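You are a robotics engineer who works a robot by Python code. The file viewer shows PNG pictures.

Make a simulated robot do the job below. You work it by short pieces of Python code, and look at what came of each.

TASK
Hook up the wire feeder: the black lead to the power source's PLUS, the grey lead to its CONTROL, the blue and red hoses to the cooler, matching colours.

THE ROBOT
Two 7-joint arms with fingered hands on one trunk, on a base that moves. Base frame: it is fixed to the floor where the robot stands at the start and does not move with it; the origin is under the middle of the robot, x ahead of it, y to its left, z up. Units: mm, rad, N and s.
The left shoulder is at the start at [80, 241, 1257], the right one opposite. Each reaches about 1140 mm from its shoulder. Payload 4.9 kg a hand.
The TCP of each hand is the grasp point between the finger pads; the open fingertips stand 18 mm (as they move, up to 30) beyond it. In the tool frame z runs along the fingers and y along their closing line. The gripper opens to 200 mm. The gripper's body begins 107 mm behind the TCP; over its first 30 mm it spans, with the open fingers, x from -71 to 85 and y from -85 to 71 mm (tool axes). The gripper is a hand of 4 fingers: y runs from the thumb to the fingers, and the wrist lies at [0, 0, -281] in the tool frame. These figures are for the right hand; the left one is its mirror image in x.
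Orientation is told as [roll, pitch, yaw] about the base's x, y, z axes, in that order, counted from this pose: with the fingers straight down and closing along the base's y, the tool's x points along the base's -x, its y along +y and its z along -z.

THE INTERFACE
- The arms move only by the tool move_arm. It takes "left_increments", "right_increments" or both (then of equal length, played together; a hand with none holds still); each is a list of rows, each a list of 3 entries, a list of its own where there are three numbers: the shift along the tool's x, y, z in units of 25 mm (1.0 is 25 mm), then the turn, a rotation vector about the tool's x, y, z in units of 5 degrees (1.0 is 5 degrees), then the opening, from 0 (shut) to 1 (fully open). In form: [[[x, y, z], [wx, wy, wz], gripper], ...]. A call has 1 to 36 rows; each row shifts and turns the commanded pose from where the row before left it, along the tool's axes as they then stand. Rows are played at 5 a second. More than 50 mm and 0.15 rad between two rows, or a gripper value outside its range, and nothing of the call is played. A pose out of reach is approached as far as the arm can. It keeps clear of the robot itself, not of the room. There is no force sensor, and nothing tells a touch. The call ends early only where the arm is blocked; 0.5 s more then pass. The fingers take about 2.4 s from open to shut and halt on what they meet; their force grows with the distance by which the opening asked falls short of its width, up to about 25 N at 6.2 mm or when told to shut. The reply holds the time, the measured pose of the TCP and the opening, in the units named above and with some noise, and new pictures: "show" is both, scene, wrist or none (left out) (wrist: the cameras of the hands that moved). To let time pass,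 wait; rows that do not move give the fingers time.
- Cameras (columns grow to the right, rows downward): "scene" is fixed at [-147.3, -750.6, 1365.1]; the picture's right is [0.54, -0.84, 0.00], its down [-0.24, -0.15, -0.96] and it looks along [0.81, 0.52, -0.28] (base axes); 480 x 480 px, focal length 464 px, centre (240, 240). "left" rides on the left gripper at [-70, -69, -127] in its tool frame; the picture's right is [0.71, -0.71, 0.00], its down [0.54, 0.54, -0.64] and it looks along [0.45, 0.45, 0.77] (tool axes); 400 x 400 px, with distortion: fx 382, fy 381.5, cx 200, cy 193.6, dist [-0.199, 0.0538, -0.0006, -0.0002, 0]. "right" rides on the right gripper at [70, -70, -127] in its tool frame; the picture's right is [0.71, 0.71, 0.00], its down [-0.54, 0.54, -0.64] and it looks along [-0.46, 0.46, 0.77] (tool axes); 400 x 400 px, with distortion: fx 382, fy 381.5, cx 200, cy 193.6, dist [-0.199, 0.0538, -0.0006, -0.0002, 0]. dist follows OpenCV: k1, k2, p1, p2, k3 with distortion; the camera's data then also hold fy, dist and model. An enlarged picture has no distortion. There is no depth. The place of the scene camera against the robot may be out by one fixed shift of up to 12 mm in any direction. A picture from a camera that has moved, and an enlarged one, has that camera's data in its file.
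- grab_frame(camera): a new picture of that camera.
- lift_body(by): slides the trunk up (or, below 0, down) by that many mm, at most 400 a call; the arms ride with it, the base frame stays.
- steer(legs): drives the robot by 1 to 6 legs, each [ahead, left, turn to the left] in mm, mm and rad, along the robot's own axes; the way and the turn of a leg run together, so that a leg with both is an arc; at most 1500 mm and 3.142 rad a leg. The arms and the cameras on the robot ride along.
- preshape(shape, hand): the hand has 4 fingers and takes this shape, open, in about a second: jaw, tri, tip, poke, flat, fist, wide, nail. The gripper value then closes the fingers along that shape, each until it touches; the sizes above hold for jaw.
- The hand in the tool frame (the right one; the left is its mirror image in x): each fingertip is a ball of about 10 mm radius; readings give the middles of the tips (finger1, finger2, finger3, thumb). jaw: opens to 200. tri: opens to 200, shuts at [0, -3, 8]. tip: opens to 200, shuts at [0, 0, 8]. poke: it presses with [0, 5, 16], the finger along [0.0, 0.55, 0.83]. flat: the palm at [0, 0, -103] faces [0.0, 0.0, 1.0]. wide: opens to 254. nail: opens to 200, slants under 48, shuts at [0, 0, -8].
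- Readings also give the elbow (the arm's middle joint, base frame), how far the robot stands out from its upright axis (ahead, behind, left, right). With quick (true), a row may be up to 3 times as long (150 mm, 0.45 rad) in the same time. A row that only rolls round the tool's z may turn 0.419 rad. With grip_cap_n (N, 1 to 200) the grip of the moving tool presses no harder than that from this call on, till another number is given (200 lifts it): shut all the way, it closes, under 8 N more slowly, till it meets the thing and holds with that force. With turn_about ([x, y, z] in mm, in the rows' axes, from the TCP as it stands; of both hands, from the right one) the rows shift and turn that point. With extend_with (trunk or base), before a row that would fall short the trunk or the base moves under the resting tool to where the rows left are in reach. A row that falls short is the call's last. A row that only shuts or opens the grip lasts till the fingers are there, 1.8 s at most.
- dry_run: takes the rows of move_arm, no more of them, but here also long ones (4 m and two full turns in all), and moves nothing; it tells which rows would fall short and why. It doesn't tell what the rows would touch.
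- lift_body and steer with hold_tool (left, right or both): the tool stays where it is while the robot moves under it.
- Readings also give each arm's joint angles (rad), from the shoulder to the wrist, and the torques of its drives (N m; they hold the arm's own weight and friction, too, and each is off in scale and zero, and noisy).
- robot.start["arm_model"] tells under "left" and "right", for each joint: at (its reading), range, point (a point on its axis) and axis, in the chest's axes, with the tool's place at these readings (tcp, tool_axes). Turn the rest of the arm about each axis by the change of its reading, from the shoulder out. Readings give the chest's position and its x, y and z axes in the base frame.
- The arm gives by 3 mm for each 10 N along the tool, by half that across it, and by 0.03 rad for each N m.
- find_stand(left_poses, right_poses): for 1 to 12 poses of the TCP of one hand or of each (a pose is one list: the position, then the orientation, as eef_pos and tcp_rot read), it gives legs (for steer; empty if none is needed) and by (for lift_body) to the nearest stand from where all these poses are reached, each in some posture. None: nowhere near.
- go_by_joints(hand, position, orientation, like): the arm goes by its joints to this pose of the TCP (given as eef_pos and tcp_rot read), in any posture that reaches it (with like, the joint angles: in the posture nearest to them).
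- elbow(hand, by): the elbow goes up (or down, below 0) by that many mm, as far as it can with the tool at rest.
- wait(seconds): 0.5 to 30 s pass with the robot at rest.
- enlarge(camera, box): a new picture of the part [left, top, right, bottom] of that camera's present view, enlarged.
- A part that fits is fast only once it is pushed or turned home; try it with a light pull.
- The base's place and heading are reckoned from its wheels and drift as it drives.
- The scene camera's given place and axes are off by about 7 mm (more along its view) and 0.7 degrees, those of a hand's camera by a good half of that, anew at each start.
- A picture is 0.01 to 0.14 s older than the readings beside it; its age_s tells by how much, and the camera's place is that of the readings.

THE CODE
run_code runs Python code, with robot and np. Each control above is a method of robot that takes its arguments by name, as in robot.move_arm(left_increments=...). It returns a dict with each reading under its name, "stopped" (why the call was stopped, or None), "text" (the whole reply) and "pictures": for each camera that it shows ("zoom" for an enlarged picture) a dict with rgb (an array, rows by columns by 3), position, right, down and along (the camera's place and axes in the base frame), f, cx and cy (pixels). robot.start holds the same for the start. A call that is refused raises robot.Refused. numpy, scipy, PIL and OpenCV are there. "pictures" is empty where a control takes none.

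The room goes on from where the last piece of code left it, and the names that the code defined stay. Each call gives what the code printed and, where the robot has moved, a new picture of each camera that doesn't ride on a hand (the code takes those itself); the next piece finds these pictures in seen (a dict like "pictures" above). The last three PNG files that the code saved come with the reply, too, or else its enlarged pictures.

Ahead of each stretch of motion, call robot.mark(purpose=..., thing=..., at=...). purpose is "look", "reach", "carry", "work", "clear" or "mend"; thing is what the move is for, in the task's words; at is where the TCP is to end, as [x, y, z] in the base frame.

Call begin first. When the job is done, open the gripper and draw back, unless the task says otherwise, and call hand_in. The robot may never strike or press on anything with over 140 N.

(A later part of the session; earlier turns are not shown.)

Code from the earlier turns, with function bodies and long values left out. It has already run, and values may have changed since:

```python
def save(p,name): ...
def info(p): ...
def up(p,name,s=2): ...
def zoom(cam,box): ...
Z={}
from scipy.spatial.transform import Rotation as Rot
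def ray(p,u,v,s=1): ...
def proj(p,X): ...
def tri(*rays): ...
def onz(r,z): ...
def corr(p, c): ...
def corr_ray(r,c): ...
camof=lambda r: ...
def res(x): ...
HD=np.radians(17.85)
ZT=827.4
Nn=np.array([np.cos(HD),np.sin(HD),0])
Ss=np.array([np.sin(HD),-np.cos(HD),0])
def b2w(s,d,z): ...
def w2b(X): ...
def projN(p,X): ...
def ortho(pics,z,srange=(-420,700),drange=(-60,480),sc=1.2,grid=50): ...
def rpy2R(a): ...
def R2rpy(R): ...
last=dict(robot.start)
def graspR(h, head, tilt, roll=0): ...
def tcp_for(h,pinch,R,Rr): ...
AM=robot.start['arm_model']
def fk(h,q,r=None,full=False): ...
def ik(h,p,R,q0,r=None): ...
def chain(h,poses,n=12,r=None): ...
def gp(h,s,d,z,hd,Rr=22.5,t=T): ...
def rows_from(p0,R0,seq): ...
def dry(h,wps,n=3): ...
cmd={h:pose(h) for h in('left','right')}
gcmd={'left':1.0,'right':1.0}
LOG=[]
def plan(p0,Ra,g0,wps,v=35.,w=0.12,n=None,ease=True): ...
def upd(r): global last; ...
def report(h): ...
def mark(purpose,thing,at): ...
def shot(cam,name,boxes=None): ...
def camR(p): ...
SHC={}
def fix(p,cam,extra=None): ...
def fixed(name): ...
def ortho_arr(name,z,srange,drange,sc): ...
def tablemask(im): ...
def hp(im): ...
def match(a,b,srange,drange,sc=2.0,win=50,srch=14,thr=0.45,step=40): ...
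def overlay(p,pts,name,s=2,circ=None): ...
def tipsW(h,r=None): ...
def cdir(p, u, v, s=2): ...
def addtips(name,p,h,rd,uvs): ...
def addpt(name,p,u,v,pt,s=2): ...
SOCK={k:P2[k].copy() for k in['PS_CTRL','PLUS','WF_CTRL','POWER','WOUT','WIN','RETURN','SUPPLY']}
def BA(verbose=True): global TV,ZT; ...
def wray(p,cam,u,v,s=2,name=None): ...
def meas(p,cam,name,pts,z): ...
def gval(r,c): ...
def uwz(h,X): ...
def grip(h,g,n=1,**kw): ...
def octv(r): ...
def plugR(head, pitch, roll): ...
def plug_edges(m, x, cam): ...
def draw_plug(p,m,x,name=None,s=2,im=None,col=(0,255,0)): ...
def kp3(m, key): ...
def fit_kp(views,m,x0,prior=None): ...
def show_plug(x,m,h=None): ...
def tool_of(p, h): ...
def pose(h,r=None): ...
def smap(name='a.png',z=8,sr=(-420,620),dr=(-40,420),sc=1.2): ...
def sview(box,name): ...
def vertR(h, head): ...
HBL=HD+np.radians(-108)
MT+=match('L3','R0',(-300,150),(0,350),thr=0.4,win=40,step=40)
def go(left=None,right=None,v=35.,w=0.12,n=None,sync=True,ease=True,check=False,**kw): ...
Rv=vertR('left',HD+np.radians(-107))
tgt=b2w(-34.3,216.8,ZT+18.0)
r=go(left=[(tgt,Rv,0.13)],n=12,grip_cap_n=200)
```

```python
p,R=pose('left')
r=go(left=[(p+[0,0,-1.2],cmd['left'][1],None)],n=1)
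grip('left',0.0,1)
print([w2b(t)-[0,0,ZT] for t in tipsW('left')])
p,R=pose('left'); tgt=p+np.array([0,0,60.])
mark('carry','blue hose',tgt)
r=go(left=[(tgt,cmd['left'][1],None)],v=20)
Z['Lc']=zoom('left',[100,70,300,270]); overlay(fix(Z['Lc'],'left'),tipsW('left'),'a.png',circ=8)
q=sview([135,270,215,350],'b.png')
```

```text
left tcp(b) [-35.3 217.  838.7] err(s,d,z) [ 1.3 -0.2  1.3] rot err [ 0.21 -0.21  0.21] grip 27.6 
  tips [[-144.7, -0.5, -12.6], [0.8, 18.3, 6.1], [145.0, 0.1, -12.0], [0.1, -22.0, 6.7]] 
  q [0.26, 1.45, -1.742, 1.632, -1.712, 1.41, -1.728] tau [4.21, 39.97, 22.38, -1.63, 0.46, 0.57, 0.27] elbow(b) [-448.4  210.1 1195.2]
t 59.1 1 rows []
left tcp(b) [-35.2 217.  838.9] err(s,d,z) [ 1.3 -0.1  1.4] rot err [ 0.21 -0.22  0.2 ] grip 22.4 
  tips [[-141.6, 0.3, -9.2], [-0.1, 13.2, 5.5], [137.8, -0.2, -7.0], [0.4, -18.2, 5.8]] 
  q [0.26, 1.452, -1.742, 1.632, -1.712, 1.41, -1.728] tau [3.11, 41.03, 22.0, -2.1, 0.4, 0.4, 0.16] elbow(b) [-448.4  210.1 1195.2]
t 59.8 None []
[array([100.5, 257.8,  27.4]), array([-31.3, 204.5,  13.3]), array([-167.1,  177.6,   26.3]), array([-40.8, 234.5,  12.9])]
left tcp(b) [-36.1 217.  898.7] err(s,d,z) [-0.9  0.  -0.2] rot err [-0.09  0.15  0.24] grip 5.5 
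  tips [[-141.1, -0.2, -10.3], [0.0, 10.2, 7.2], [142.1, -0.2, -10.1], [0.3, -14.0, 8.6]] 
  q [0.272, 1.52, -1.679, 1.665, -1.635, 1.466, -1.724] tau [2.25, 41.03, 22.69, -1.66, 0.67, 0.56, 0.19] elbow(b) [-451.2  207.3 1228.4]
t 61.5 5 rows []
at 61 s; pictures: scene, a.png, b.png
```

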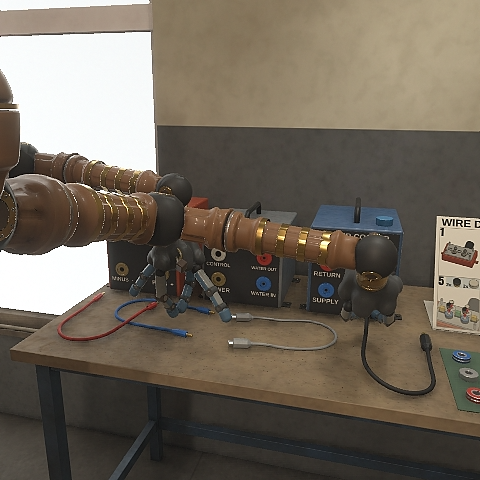

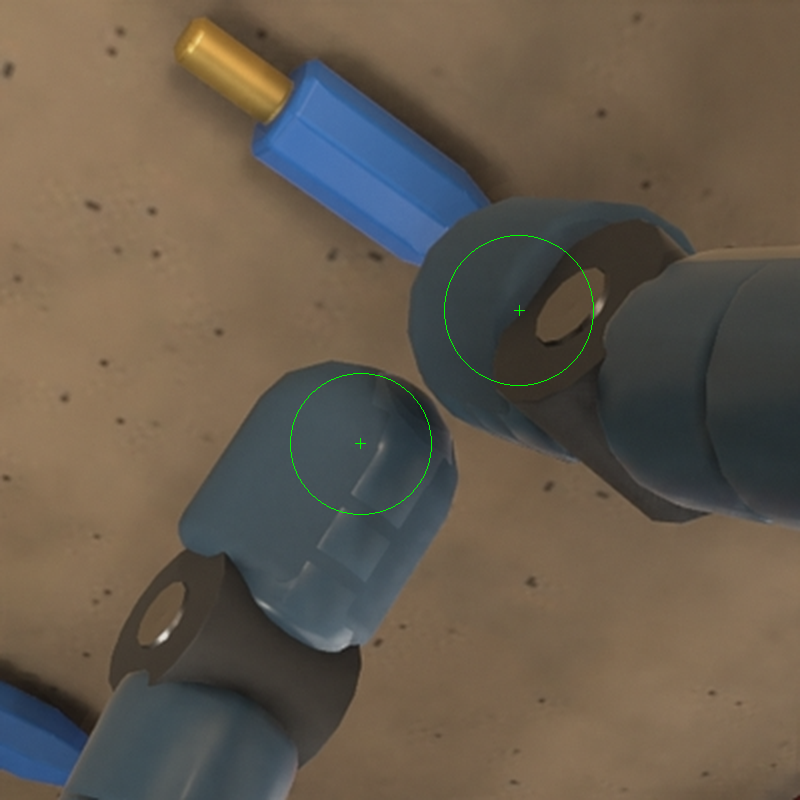

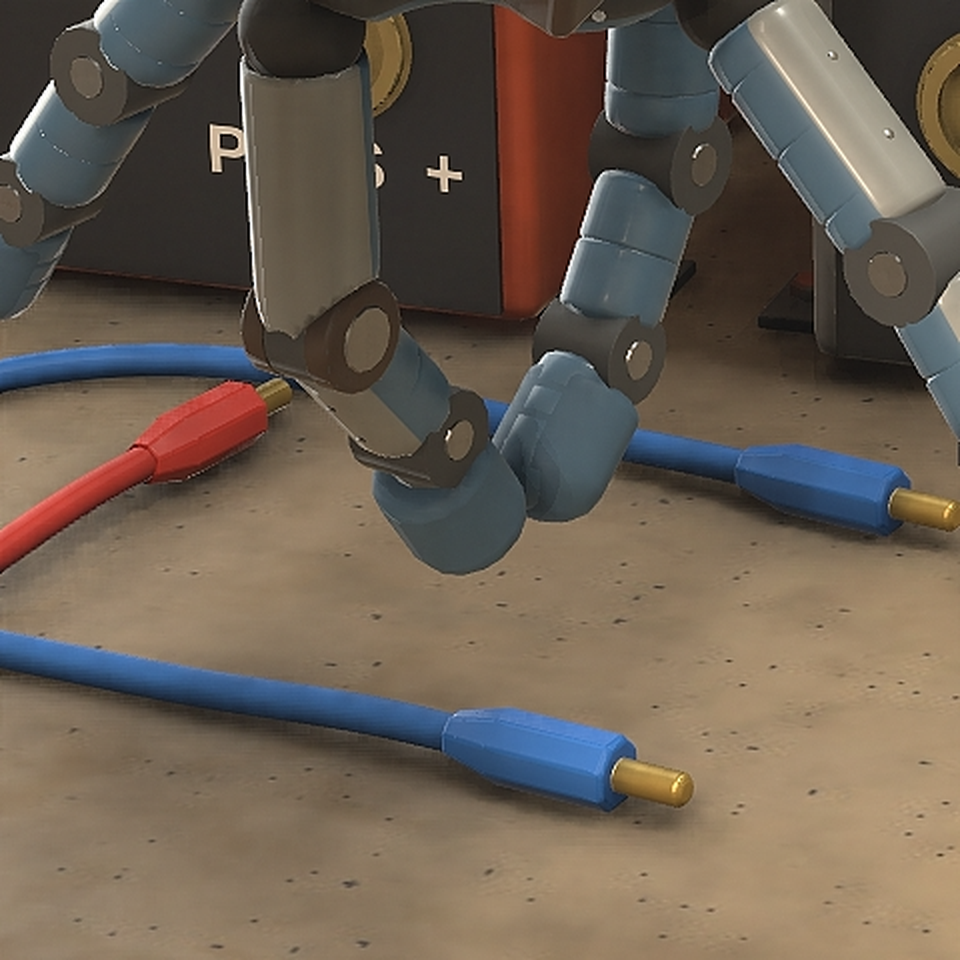

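```python
mark('mend','blue hose plug',b2w(-33,217,ZT+10))
r=robot.preshape(shape='nail',hand='left'); upd(r); gcmd['left']=1.0
p,R=pose('left')
r=go(left=[(b2w(-33,217,ZT+50),cmd['left'][1],0.13)],n=10)
grip('left',0.13,1)
print([w2b(t)-[0,0,ZT] for t in tipsW('left')])
Z['Lc']=zoom('left',[100,40,300,240]); overlay(fix(Z['Lc'],'left'),tipsW('left'),'a.png',circ=8)
q=sview([135,280,215,360],'b.png'); overlay(q,tipsW('left'),'b.png',circ=10)
```

```text
left tcp(b) [-32.2 216.5 870.8] err(s,d,z) [ 0.8 -0.5  0.3] rot err [ 0.08  0.24 -0.19] grip 47.1 
  tips [[-146.0, 0.3, -12.9], [0.0, 27.9, -7.3], [145.0, 0.5, -13.5], [0.2, -39.0, 0.5]] 
  q [0.258, 1.491, -1.71, 1.637, -1.662, 1.438, -1.738] tau [2.51, 42.46, 22.7, -3.13, 0.54, 0.53, 0.01] elbow(b) [-444.5  209.7 1215.4]
t 65.0 10 rows []
left tcp(b) [-32.1 216.5 870.9] err(s,d,z) [ 0.9 -0.5  0.4] rot err [ 0.02  0.24 -0.18] grip 30.6 
  tips [[-144.9, -0.4, -13.4], [-0.4, 21.4, -9.3], [144.0, -0.2, -11.6], [-0.1, -27.3, -8.4]] 
  q [0.258, 1.491, -1.71, 1.639, -1.662, 1.438, -1.738] tau [2.58, 41.42, 23.25, -2.79, 0.5, 0.62, 0.09] elbow(b) [-444.5  209.7 1215.4]
t 65.9 None []
[array([106.1, 259.3,  63.6]), array([-25.4, 195.7,  59.5]), array([-169.8,  173.5,   61.8]), array([-40.2, 242.1,  58.7])]
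at 66 s; pictures: scene, a.png, b.png
```

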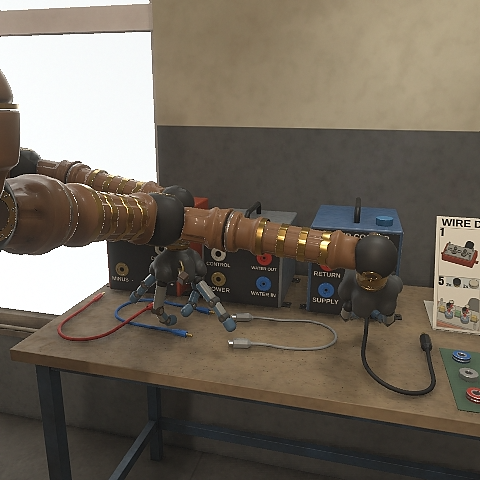

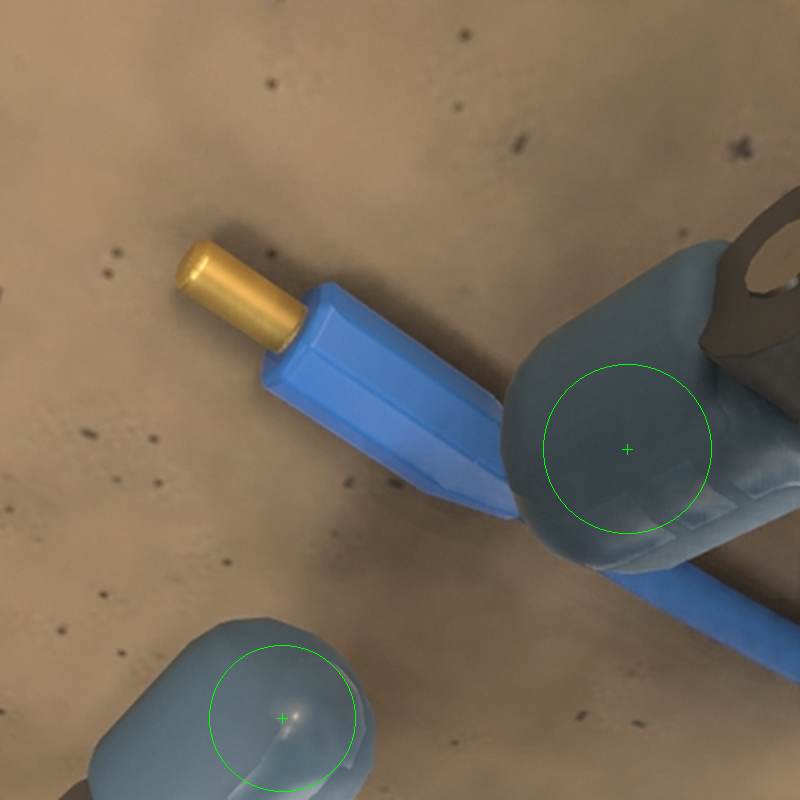

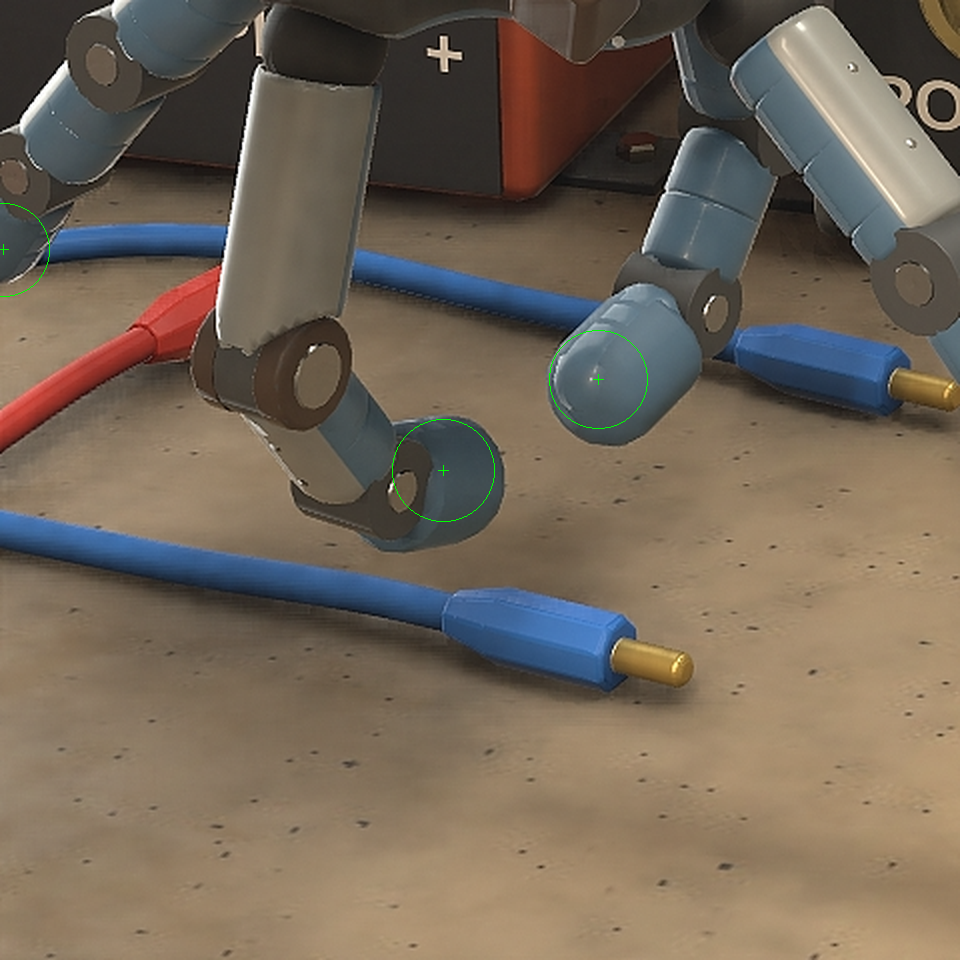

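```python
p,R=pose('left'); T_=tipsW('left'); mid=(T_[1]+T_[3])/2
tgt=p+(b2w(-33.3,217.0,ZT+9.5)-mid)
mark('reach','blue hose plug',tgt)
r=go(left=[(tgt,cmd['left'][1],None)],v=14)
print([w2b(t)-[0,0,ZT] for t in tipsW('left')])
Z['Lc']=zoom('left',[100,110,300,310]); overlay(fix(Z['Lc'],'left'),tipsW('left'),'a.png',circ=8)
q=sview([135,295,215,375],'b.png'); overlay(q,tipsW('left'),'b.png',circ=10)
```

```text
left tcp(b) [-30.8 215.8 821.6] err(s,d,z) [1.8 1.2 0.3] rot err [ 0.35 -0.21 -0.29] grip 25.9 
  tips [[-145.3, 1.5, -12.2], [-0.3, 21.9, -7.3], [147.9, 0.6, -13.8], [0.0, -23.3, -8.5]] 
  q [0.246, 1.428, -1.758, 1.602, -1.733, 1.391, -1.745] tau [2.36, 39.7, 19.81, -1.66, 0.75, 0.55, 0.1] elbow(b) [-438.1  212.8 1188.9]
t 67.5 6 rows []
[array([108.7, 257.8,  12.6]), array([-23.7, 195.1,   8.5]), array([-171.5,  171.2,   15.7]), array([-37.4, 238.1,   9.6])]
at 68 s; pictures: scene, a.png, b.png
```

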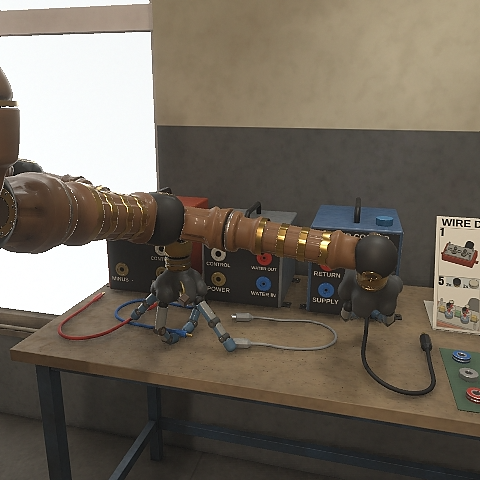

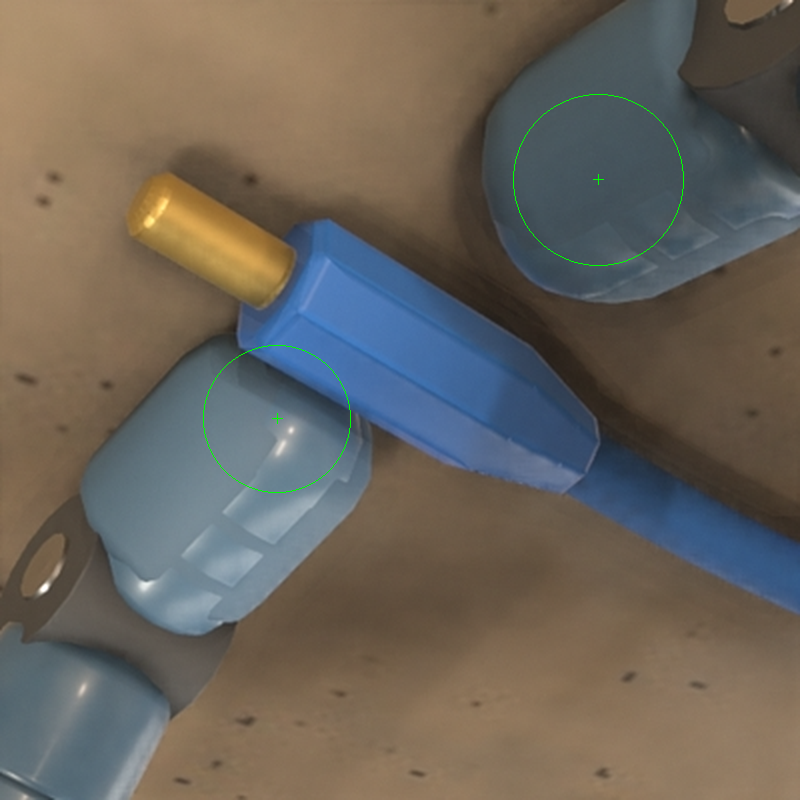

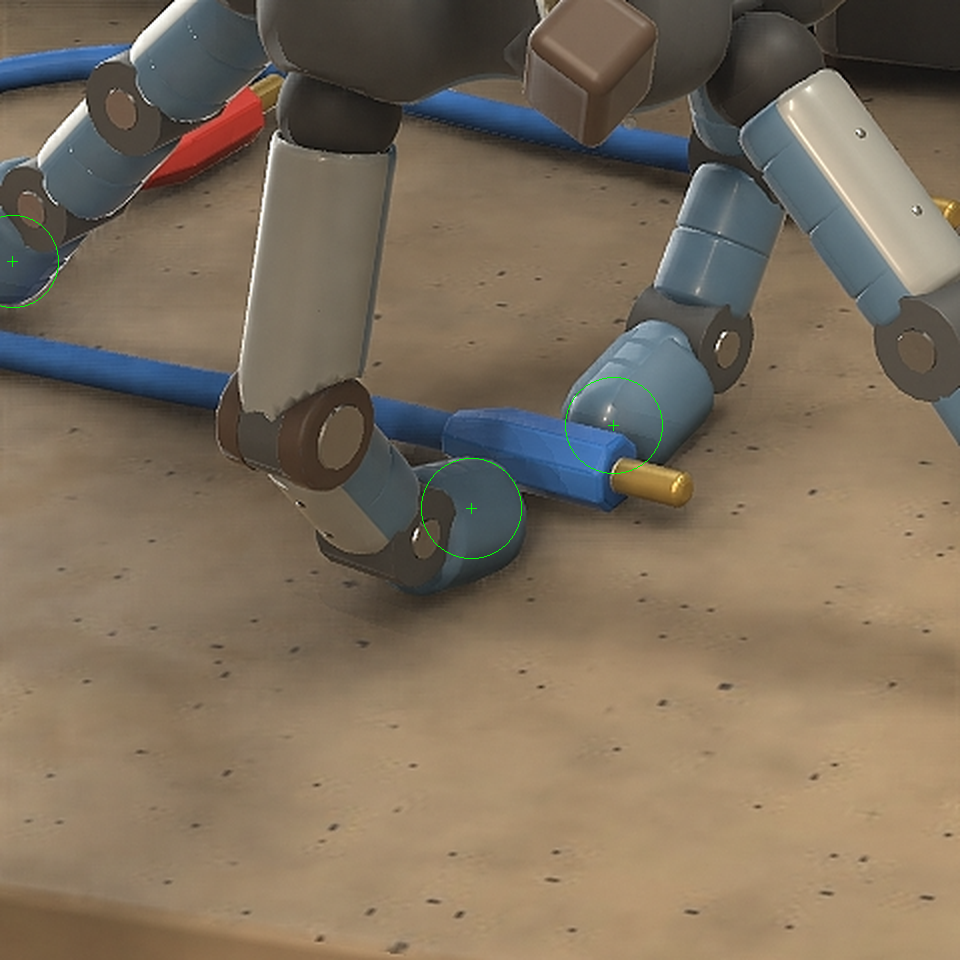

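```python
grip('left',0.0,2,grip_cap_n=5)
print([w2b(t)-[0,0,ZT] for t in tipsW('left')])
Z['Lc']=zoom('left',[100,110,300,310]); overlay(fix(Z['Lc'],'left'),tipsW('left'),'a.png',circ=8)
q=sview([135,295,215,375],'b.png'); overlay(q,tipsW('left'),'b.png',circ=10)
```

```text
left tcp(b) [-30.9 214.6 822. ] err(s,d,z) [1.7 0.  0.7] rot err [ 0.34 -0.3  -0.15] grip 9.8 
  tips [[-145.3, 1.5, -12.2], [0.3, 15.4, -7.1], [147.9, 0.6, -13.8], [0.4, -15.2, -6.6]] 
  q [0.246, 1.429, -1.758, 1.602, -1.733, 1.391, -1.744] tau [3.14, 38.7, 19.89, -3.21, 0.5, 0.49, 0.18] elbow(b) [-438.1  212.8 1188.9]
t 68.5 None []
[array([109. , 255.4,  13. ]), array([-26.1, 199.2,   8.7]), array([-171.5,  170. ,   16.1]), array([-35.2, 228.5,   8.1])]
at 69 s; pictures: scene, a.png, b.png
```

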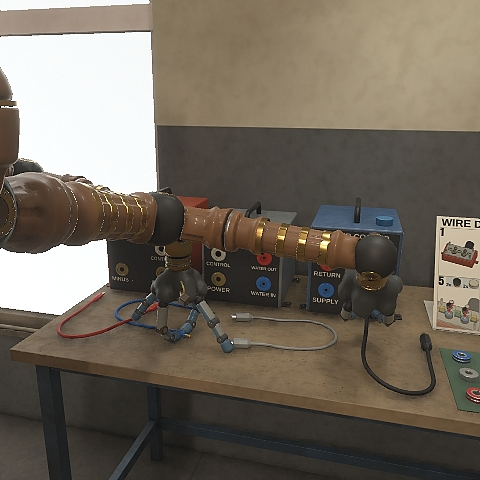

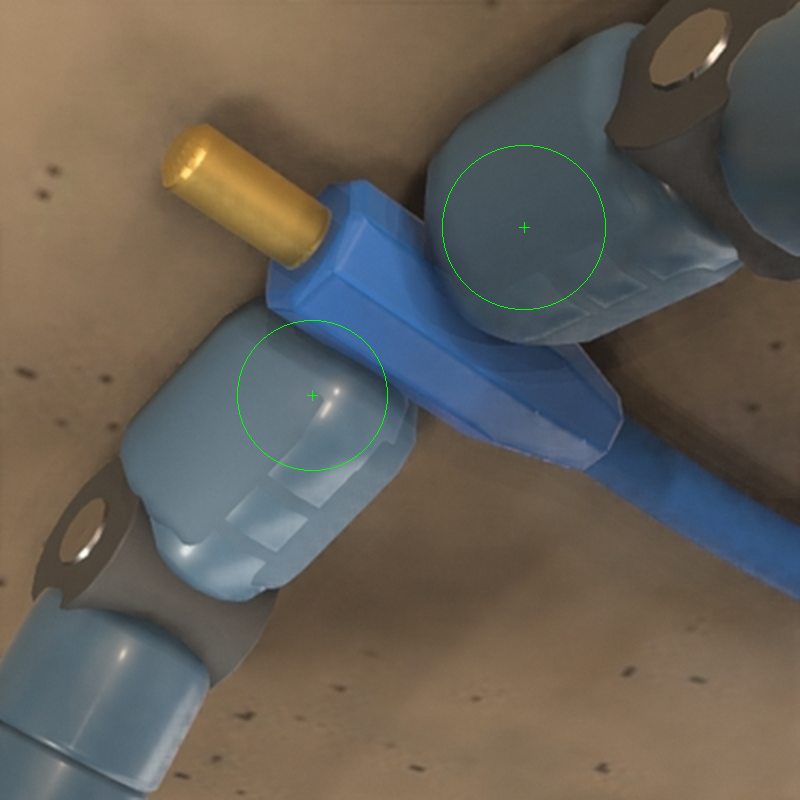

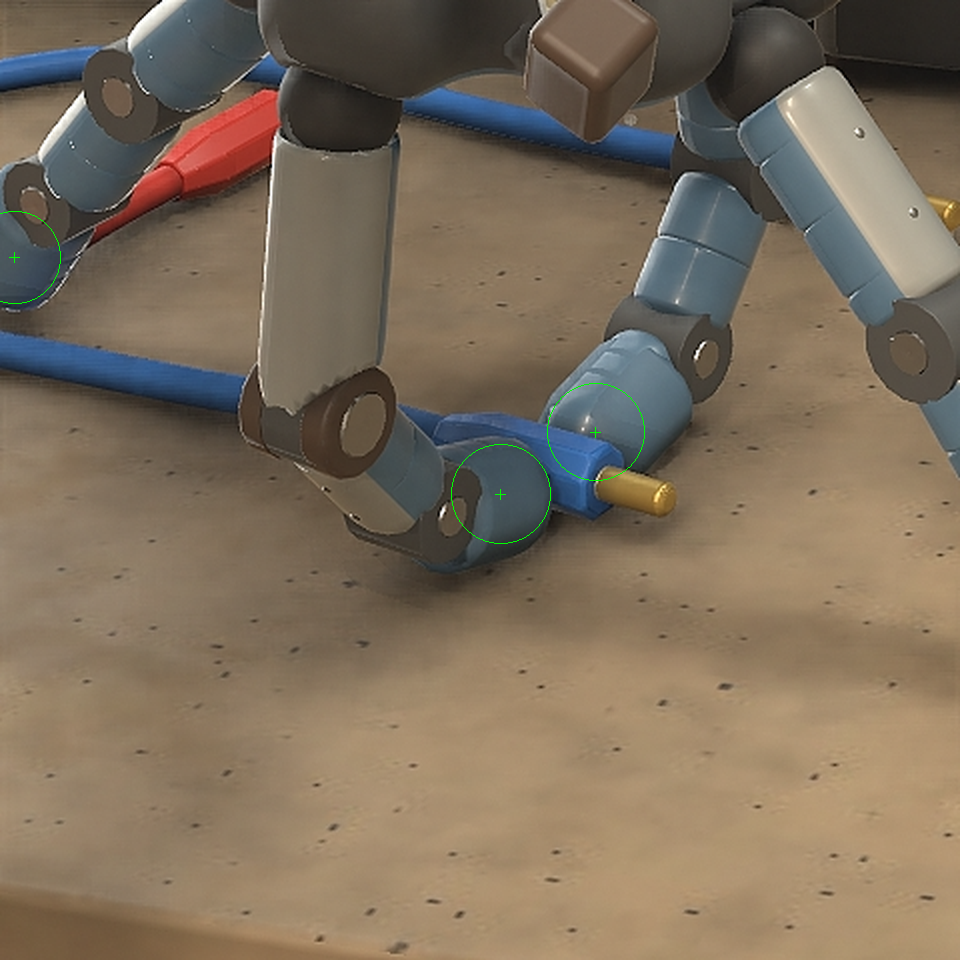

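```python
p,R=pose('left'); tgt=p+np.array([0,0,56.])
mark('carry','blue hose',tgt)
r=go(left=[(tgt,cmd['left'][1],None)],n=7,ease=False)
Z['Lc']=zoom('left',[100,110,300,310]); overlay(fix(Z['Lc'],'left'),tipsW('left'),'a.png',circ=8)
q=sview([125,270,215,360],'b.png'); overlay(q,tipsW('left'),'b.png',circ=10)
```

```text
left tcp(b) [-32.5 215.6 876.8] err(s,d,z) [-1.6  1.  -1.1] rot err [-0.44 -0.04  0.1 ] grip 9.3 
  tips [[-120.3, -0.1, 4.6], [0.3, 14.9, -6.6], [121.1, 0.1, 3.4], [-0.3, -14.7, -7.3]] 
  q [0.267, 1.491, -1.703, 1.648, -1.667, 1.438, -1.733] tau [3.37, 39.99, 23.23, -3.38, 0.55, 0.47, 0.13] elbow(b) [-449.3  206.4 1217.1]
t 70.9 7 rows []
at 71 s; pictures: scene, a.png, b.png
```

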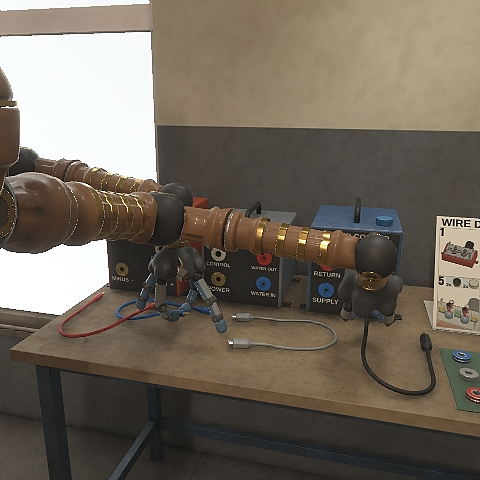

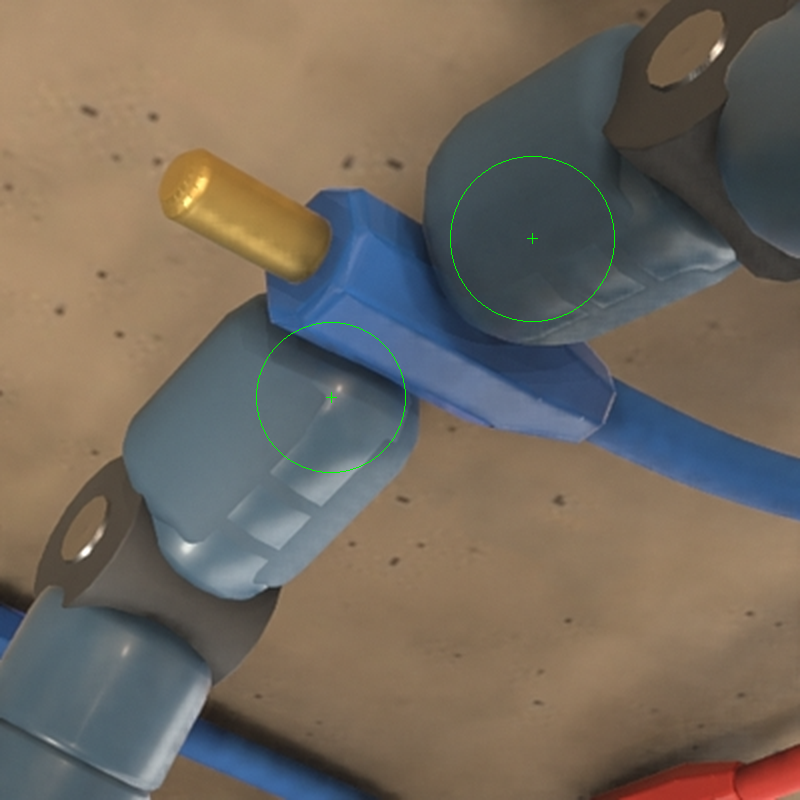

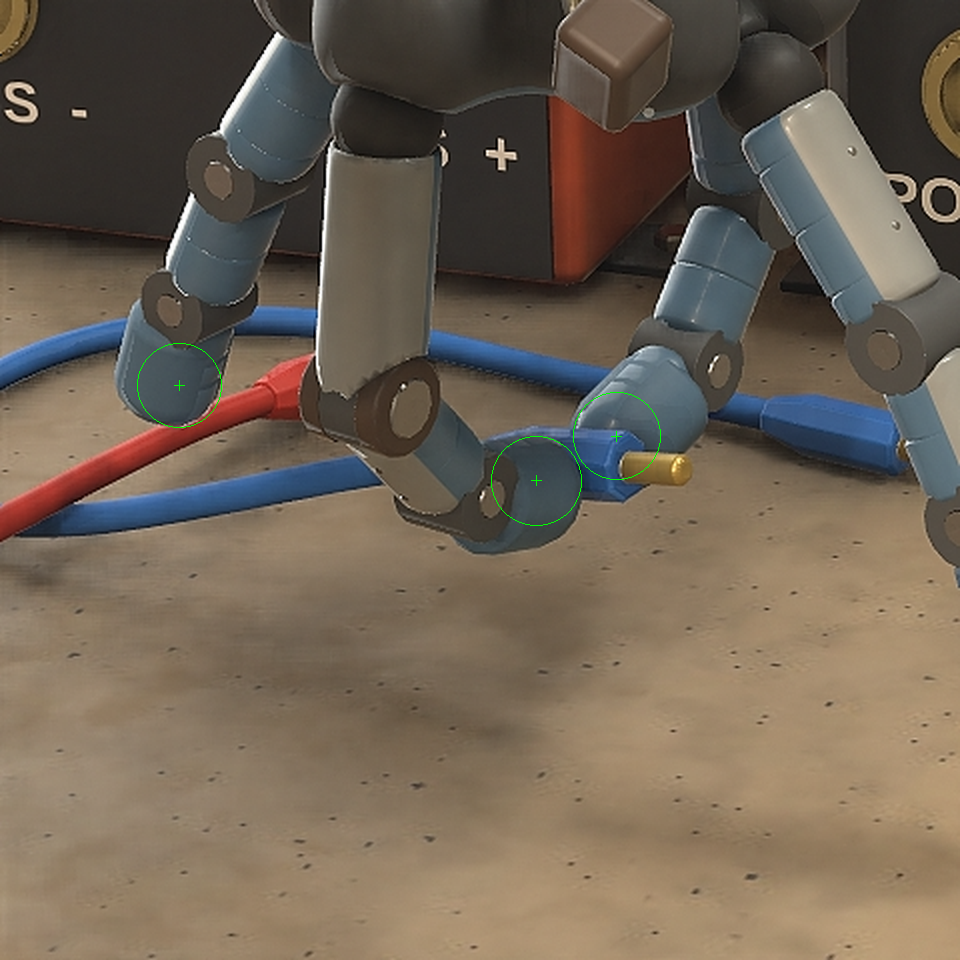

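```python
tgt=b2w(-45,180,ZT+230); Rv=vertR('left',HD+np.radians(-100))
mark('carry','blue hose',tgt)
r=go(left=[(tgt,Rv,None)],v=18)
q=sview([30,200,230,400],'a.png')
Z['Lc']=zoom('left',[0,0,400,400]); up(Z['Lc'],'b.png')
```

```text
left tcp(b) [ -44.5  177.7 1051.4] err(s,d,z) [ 0.5 -2.3  1. ] rot err [ 0.08  0.23 -0.02] grip 9.4 
  tips [[-120.3, -0.1, 4.6], [0.3, 14.9, -6.6], [121.1, 0.1, 3.4], [0.2, -15.1, -7.5]] 
  q [0.297, 1.688, -1.517, 1.592, -1.454, 1.621, -1.703] tau [3.39, 42.03, 22.63, -3.8, 0.41, 0.58, 0.04] elbow(b) [-459.   207.  1309.4]
t 73.8 12 rows []
at 74 s; pictures: scene, a.png, b.png
```

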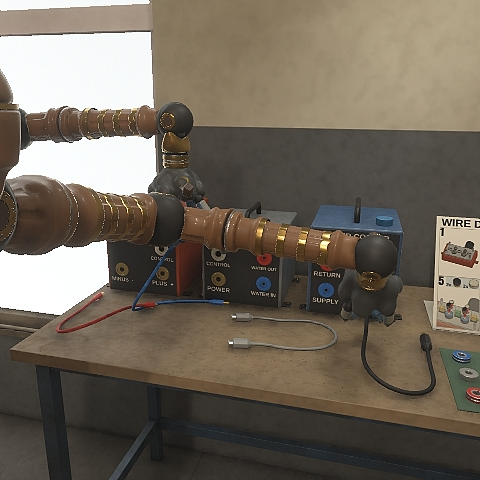

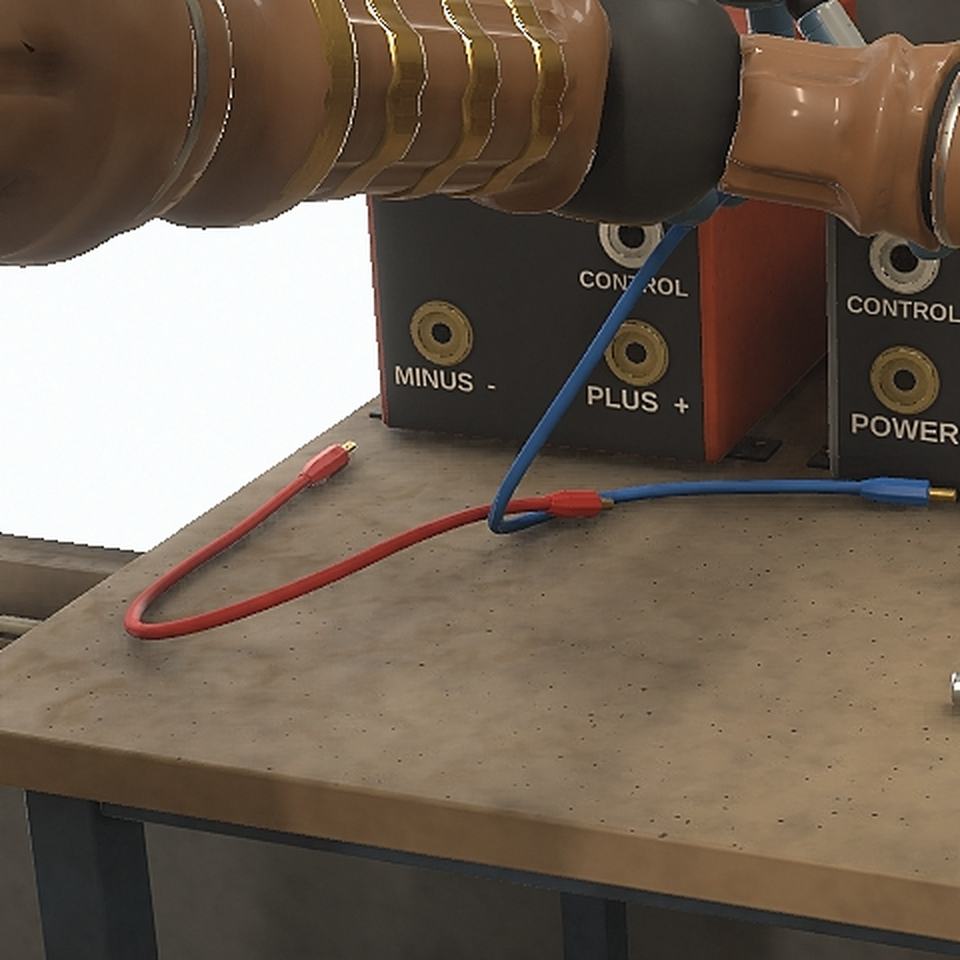

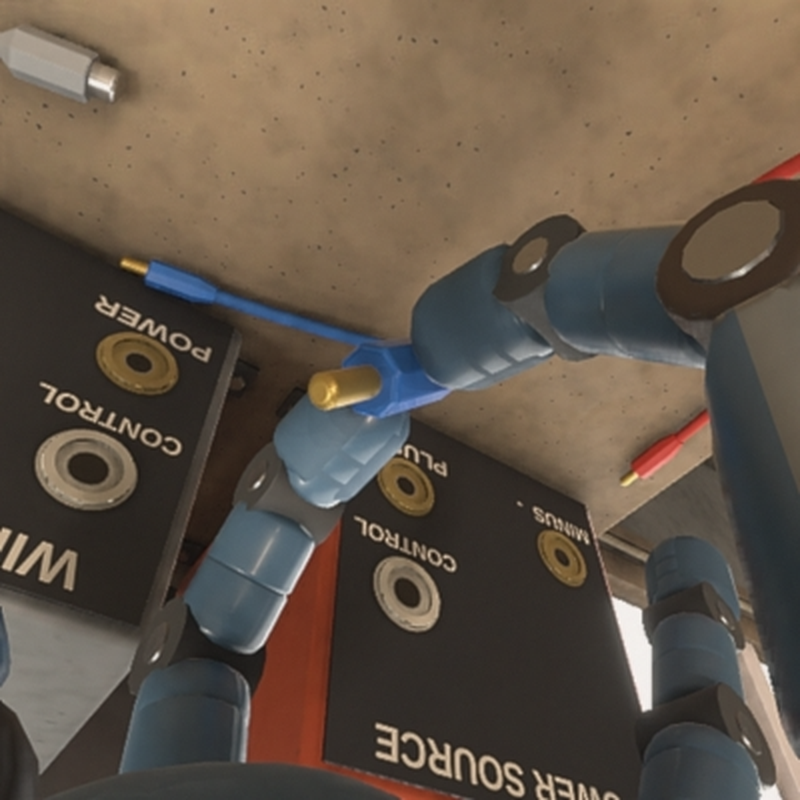

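```python
tgt=b2w(-10,175,ZT+400)
mark('carry','blue hose',tgt)
r=go(left=[(tgt,cmd['left'][1],None)],v=20)
q=sview([30,200,230,400],'a.png')
Z['Lc']=zoom('left',[100,110,300,310]); up(Z['Lc'],'b.png'); smap('c.png')
```

```text
left tcp(b) [ -11.8  176.4 1219.1] err(s,d,z) [-1.8  1.4 -1.4] rot err [-0.05 -0.31 -0.1 ] grip 8.5 
  tips [[-120.3, -0.1, 4.6], [0.0, 13.9, -7.6], [120.8, 0.2, 3.0], [-0.1, -14.0, -8.4]] 
  q [0.183, 1.88, -1.391, 1.358, -1.311, 1.798, -1.775] tau [4.98, 41.23, 20.7, -4.97, 0.51, 0.48, 0.05] elbow(b) [-413.9  237.8 1399.8]
t 77.2 11 rows []
at 77 s; pictures: scene, a.png, b.png, c.png
```

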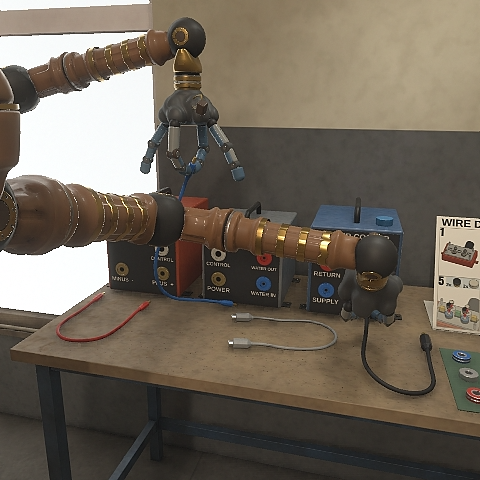

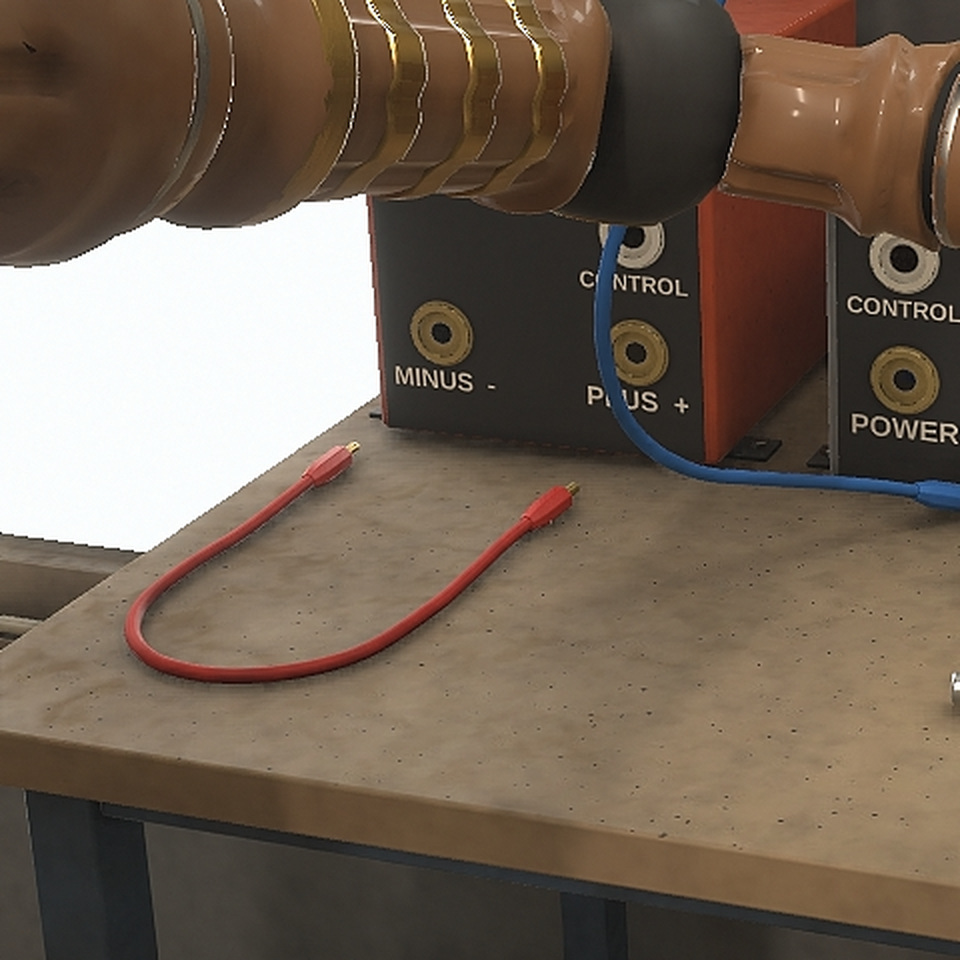

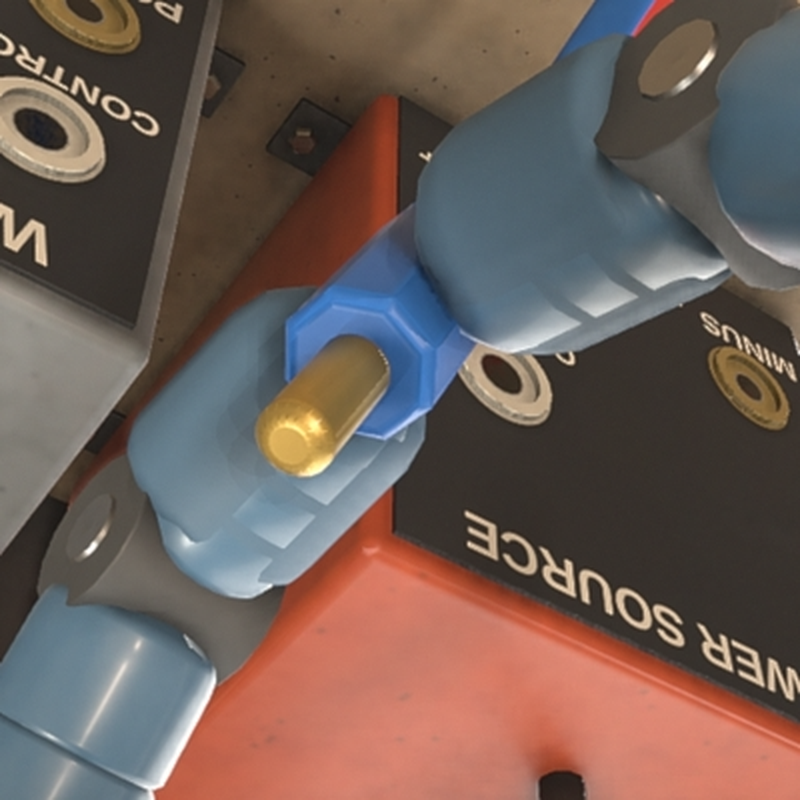

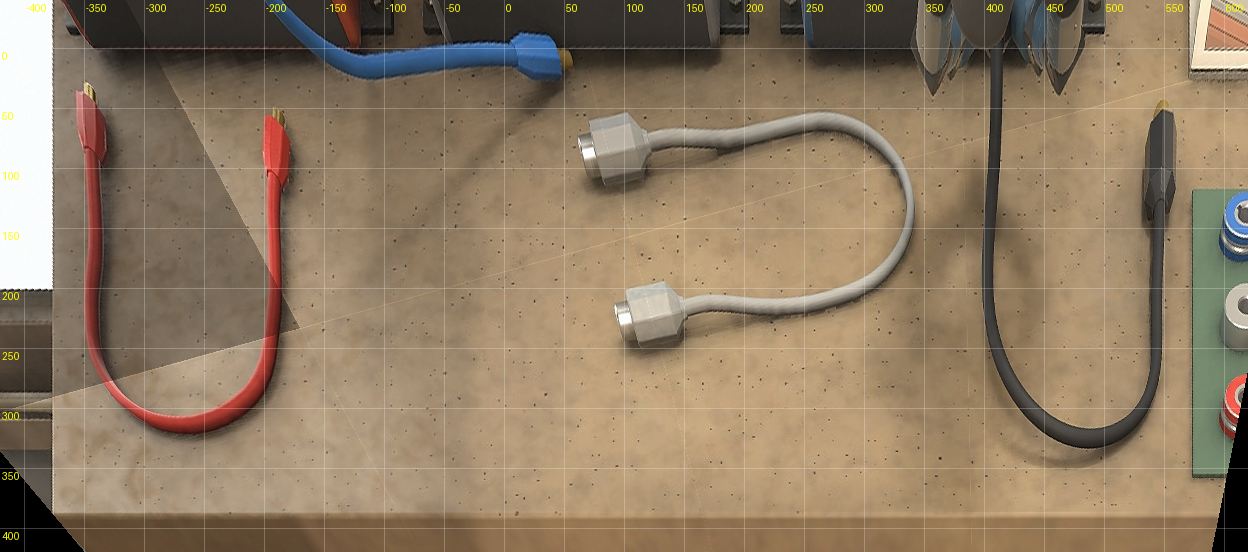

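```python
def stand(dx=0,dy=0,dth=0,dz=0):
    r=dict(last); Rz=Rot.from_euler('z',dth).as_matrix(); c=np.array(last['chest position']); b=np.array([*last['robot x, y, heading'][:2],0])
    r['chest position']=b+np.array([dx,dy,dz])+Rz@(c-b); r['chest axes']=(Rz@np.array(last['chest axes']).T).T; return r
def allik(h,p,R,r=None,n=40,seed=0):
    rg=np.array(AM[h]['range']); rs=np.random.RandomState(seed); out=[]
    for i in range(n):
        q0=rs.uniform(rg[:,0],rg[:,1]); q,e=ik(h,p,R,q0,r); q,e=ik(h,p,R,q,r)
        if e<0.5: out.append((q,fk(h,q,r,True)[2][3]))
    return out
for nm,a in(('PLUS',gp('right',-170,40,896,0,11,np.radians(38))),):
    sol=allik('right',*a,n=60)
    for q,el in sorted(sol,key=lambda s:(s[0][5]>0,s[0][2])): print(nm,np.array2string(q,precision=2),w2b(el))
print('shoulders',[w2b(fk(h,last[h+'_joint angles'],None,True)[2][1]) for h in('left','right')],w2b(last['chest position']))
```

```text
PLUS [-0.05  2.07 -2.52  1.76  0.97 -0.57 -1.97] [  31.   396.1 1441.4]
PLUS [-0.05  2.07 -2.52  1.76  0.97 -0.57 -1.97] [  31.   396.1 1441.4]
PLUS [ 0.3   1.59 -1.87  1.76  0.84 -1.08 -2.5 ] [ 173.8  407.5 1251.3]
PLUS [ 1.78 -1.1  -1.72  1.76 -0.74 -1.25  1.71] [-377.8  561.1 1058.9]
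PLUS [ 1.78 -1.1  -1.72  1.76 -0.74 -1.25  1.71] [-377.8  561.1 1058.9]
PLUS [ 1.78 -1.1  -1.72  1.76 -0.74 -1.25  1.71] [-377.8  561.1 1058.9]
PLUS [ 0.33  1.07 -1.39  1.76  0.54 -1.45 -2.95] [ 153.6  455.2 1047. ]
PLUS [ 0.33  1.07 -1.39  1.76  0.54 -1.45 -2.95] [ 153.6  455.2 1047. ]
PLUS [ 0.33  1.07 -1.39  1.76  0.54 -1.45 -2.95] [ 153.6  455.2 1047. ]
PLUS [ 0.33  1.07 -1.39  1.76  0.54 -1.45 -2.95] [ 153.6  455.2 1047. ]
PLUS [ 0.33  1.07 -1.39  1.76  0.54 -1.45 -2.95] [ 153.6  455.2 1047. ]
PLUS [ 0.33  1.07 -1.39  1.76  0.54 -1.45 -2.95] [ 153.6  455.2 1047. ]
PLUS [ 0.13  0.72 -0.91  1.76  0.24 -1.61  2.95] [ 54.2 499.1 935.9]
PLUS [ 0.13  0.72 -0.91  1.76  0.24 -1.61  2.95] [ 54.2 499.1 935.9]
PLUS [-0.01  0.63 -0.69  1.76  0.13 -1.63  2.82] [ 10.6 512.9 912.9]
PLUS [-0.31  0.54 -0.27  1.76 -0.03 -1.64  2.62] [-60.6 531.6 893.3]
PLUS [-0.97  0.61  0.62  1.76 -0.34 -1.57  2.24] [-204.3  557.8  908.1]
PLUS [-1.01  0.63  0.69  1.76 -0.37 -1.56  2.21] [-217.1  559.4  912.9]
PLUS [-1.34  1.03  1.34  1.76 -0.69 -1.3   1.77] [-362.   563.6 1032.1]
PLUS [-1.37  1.3   1.6   1.76 -0.83 -1.1   1.55] [-405.1  550.9 1132.8]
PLUS [-1.34  1.52  1.8   1.76 -0.92 -0.91  1.37] [-412.1  533.3 1221.9]
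PLUS [-0.05  2.07 -2.52  1.76 -2.17  0.57  1.17] [  31.   396.1 1441.3]
PLUS [ 1.78 -1.1  -1.72  1.76  2.4   1.25 -1.43] [-377.7  561.  1058.9]
PLUS [ 1.78 -1.1  -1.72  1.76  2.4   1.25 -1.43] [-377.7  561.  1058.9]
PLUS [ 0.31  1.01 -1.33  1.76 -2.64  1.48  0.14] [ 142.6  461.6 1027.1]
PLUS [ 0.21  0.81 -1.06  1.76 -2.81  1.58 -0.08] [ 86.6 487.2 960.4]
PLUS [ 0.21  0.81 -1.06  1.76 -2.81  1.58 -0.08] [ 86.6 487.2 960.4]
PLUS [ 0.21  0.81 -1.06  1.76 -2.81  1.58 -0.08] [ 86.6 487.2 960.4]
PLUS [-0.94  0.6   0.58  1.76  2.81  1.58 -0.89] [-197.9  556.9  905.9]
PLUS [-0.94  0.6   0.58  1.76  2.81  1.58 -0.89] [-197.9  556.9  905.9]
PLUS [-0.94  0.6   0.58  1.76  2.81  1.58 -0.89] [-197.9  556.9  905.9]
PLUS [-0.94  0.6   0.58  1.76  2.81  1.58 -0.89] [-197.9  556.9  905.9]
PLUS [-0.94  0.6   0.58  1.76  2.81  1.58 -0.89] [-197.9  556.9  905.9]
PLUS [-0.94  0.6   0.58  1.76  2.81  1.58 -0.89] [-197.9  556.9  905.9]
PLUS [-0.94  0.6   0.58  1.76  2.81  1.58 -0.89] [-197.9  556.9  905.9]
PLUS [-1.18  0.74  0.95  1.76  2.66  1.49 -1.08] [-271.5  564.3  941.7]
PLUS [-1.25  0.83  1.1   1.76  2.58  1.43 -1.18] [-305.1  565.7  967.1]
PLUS [-1.35  1.05  1.37  1.76  2.43  1.28 -1.39] [-367.3  562.8 1040.6]
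PLUS [-1.37  1.16  1.48  1.76  2.37  1.2  -1.48] [-388.3  558.4 1081.3]
PLUS [-1.37  1.32  1.62  1.76  2.3   1.08 -1.61] [-407.3  549.  1143.5]
shoulders [array([-508.7,  649.2, 1255.6]), array([ -50.1,  796.9, 1255.6])] [-301.1  793.9 1255.5]
at 77 s; pictures: none, as the robot has not moved
```

```python
def tiltR(R,ang): return R@Rot.from_rotvec([0,ang,0]).as_matrix()
Ra=tiltR(vertR('left',HD+np.radians(-85)),np.radians(-22)); Rb=tiltR(vertR('left',HD+np.radians(-15)),np.radians(-28))
print(Ra[:,2],Rb[:,2]@Nn,Rb[:,2]@Ss)
wp=[(b2w(-40,190,ZT+560),Ra,None),(b2w(-310,215,ZT+590),Rb,None)]
go(left=wp,v=28,check=True); chain('left',[('a',*wp[0][:2]),('b',*wp[1][:2])])
```

```text
[ 0.1 -0.3 -0.9] 0.45347470720318184 0.12150818158303239
19 rows
every row is in reach
left fingertips at the last pose, as now bent (base frame): [[664.0, 190.0, 1465.0], [551.0, 198.0, 1419.0], [450.0, 179.0, 1352.0], [552.0, 170.0, 1419.0]]
a [ 0.4   1.96 -1.11  1.46 -1.22  1.65 -1.5 ] err 0.0 0.0 elbow [-506.8  240.7 1442.4]
b [ 1.04  2.11 -0.86  2.01 -1.23  1.73 -0.33] err 0.0 0.0 elbow [-731.3  353.3 1509.8]
at 77 s; pictures: scene
```

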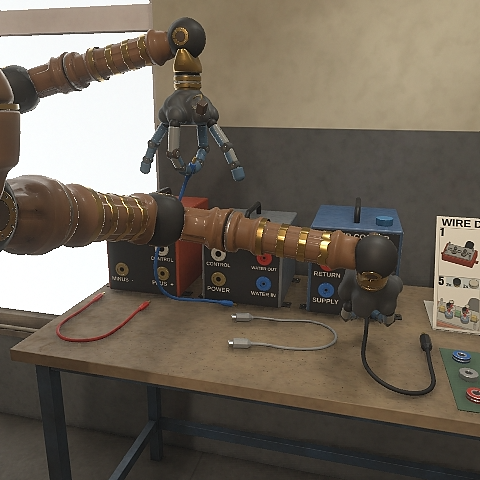

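```python
mark('carry','blue hose',wp[1][0])
r=go(left=wp,v=24,grip_cap_n=8)
q=sview([0,60,300,360],'a.png')
Z['Lc']=zoom('left',[100,110,300,310]); up(Z['Lc'],'b.png')
```

```text
left tcp(b) [-310.6  217.  1410.9] err(s,d,z) [-0.6  2.   0.4] rot err [-0.08  0.14  0.05] grip 8.6 
  tips [[-115.1, -0.4, 5.9], [0.0, 13.9, -7.6], [115.1, 0.1, 5.2], [-0.1, -14.0, -8.4]] 
  q [1.014, 2.077, -0.827, 2.021, -1.243, 1.78, -0.302] tau [3.9, 27.13, 15.99, -10.21, -0.25, 0.23, 0.23] elbow(b) [-730.   343.  1496.3]
t 82.0 21 rows []
at 83 s; pictures: scene, a.png, b.png
```

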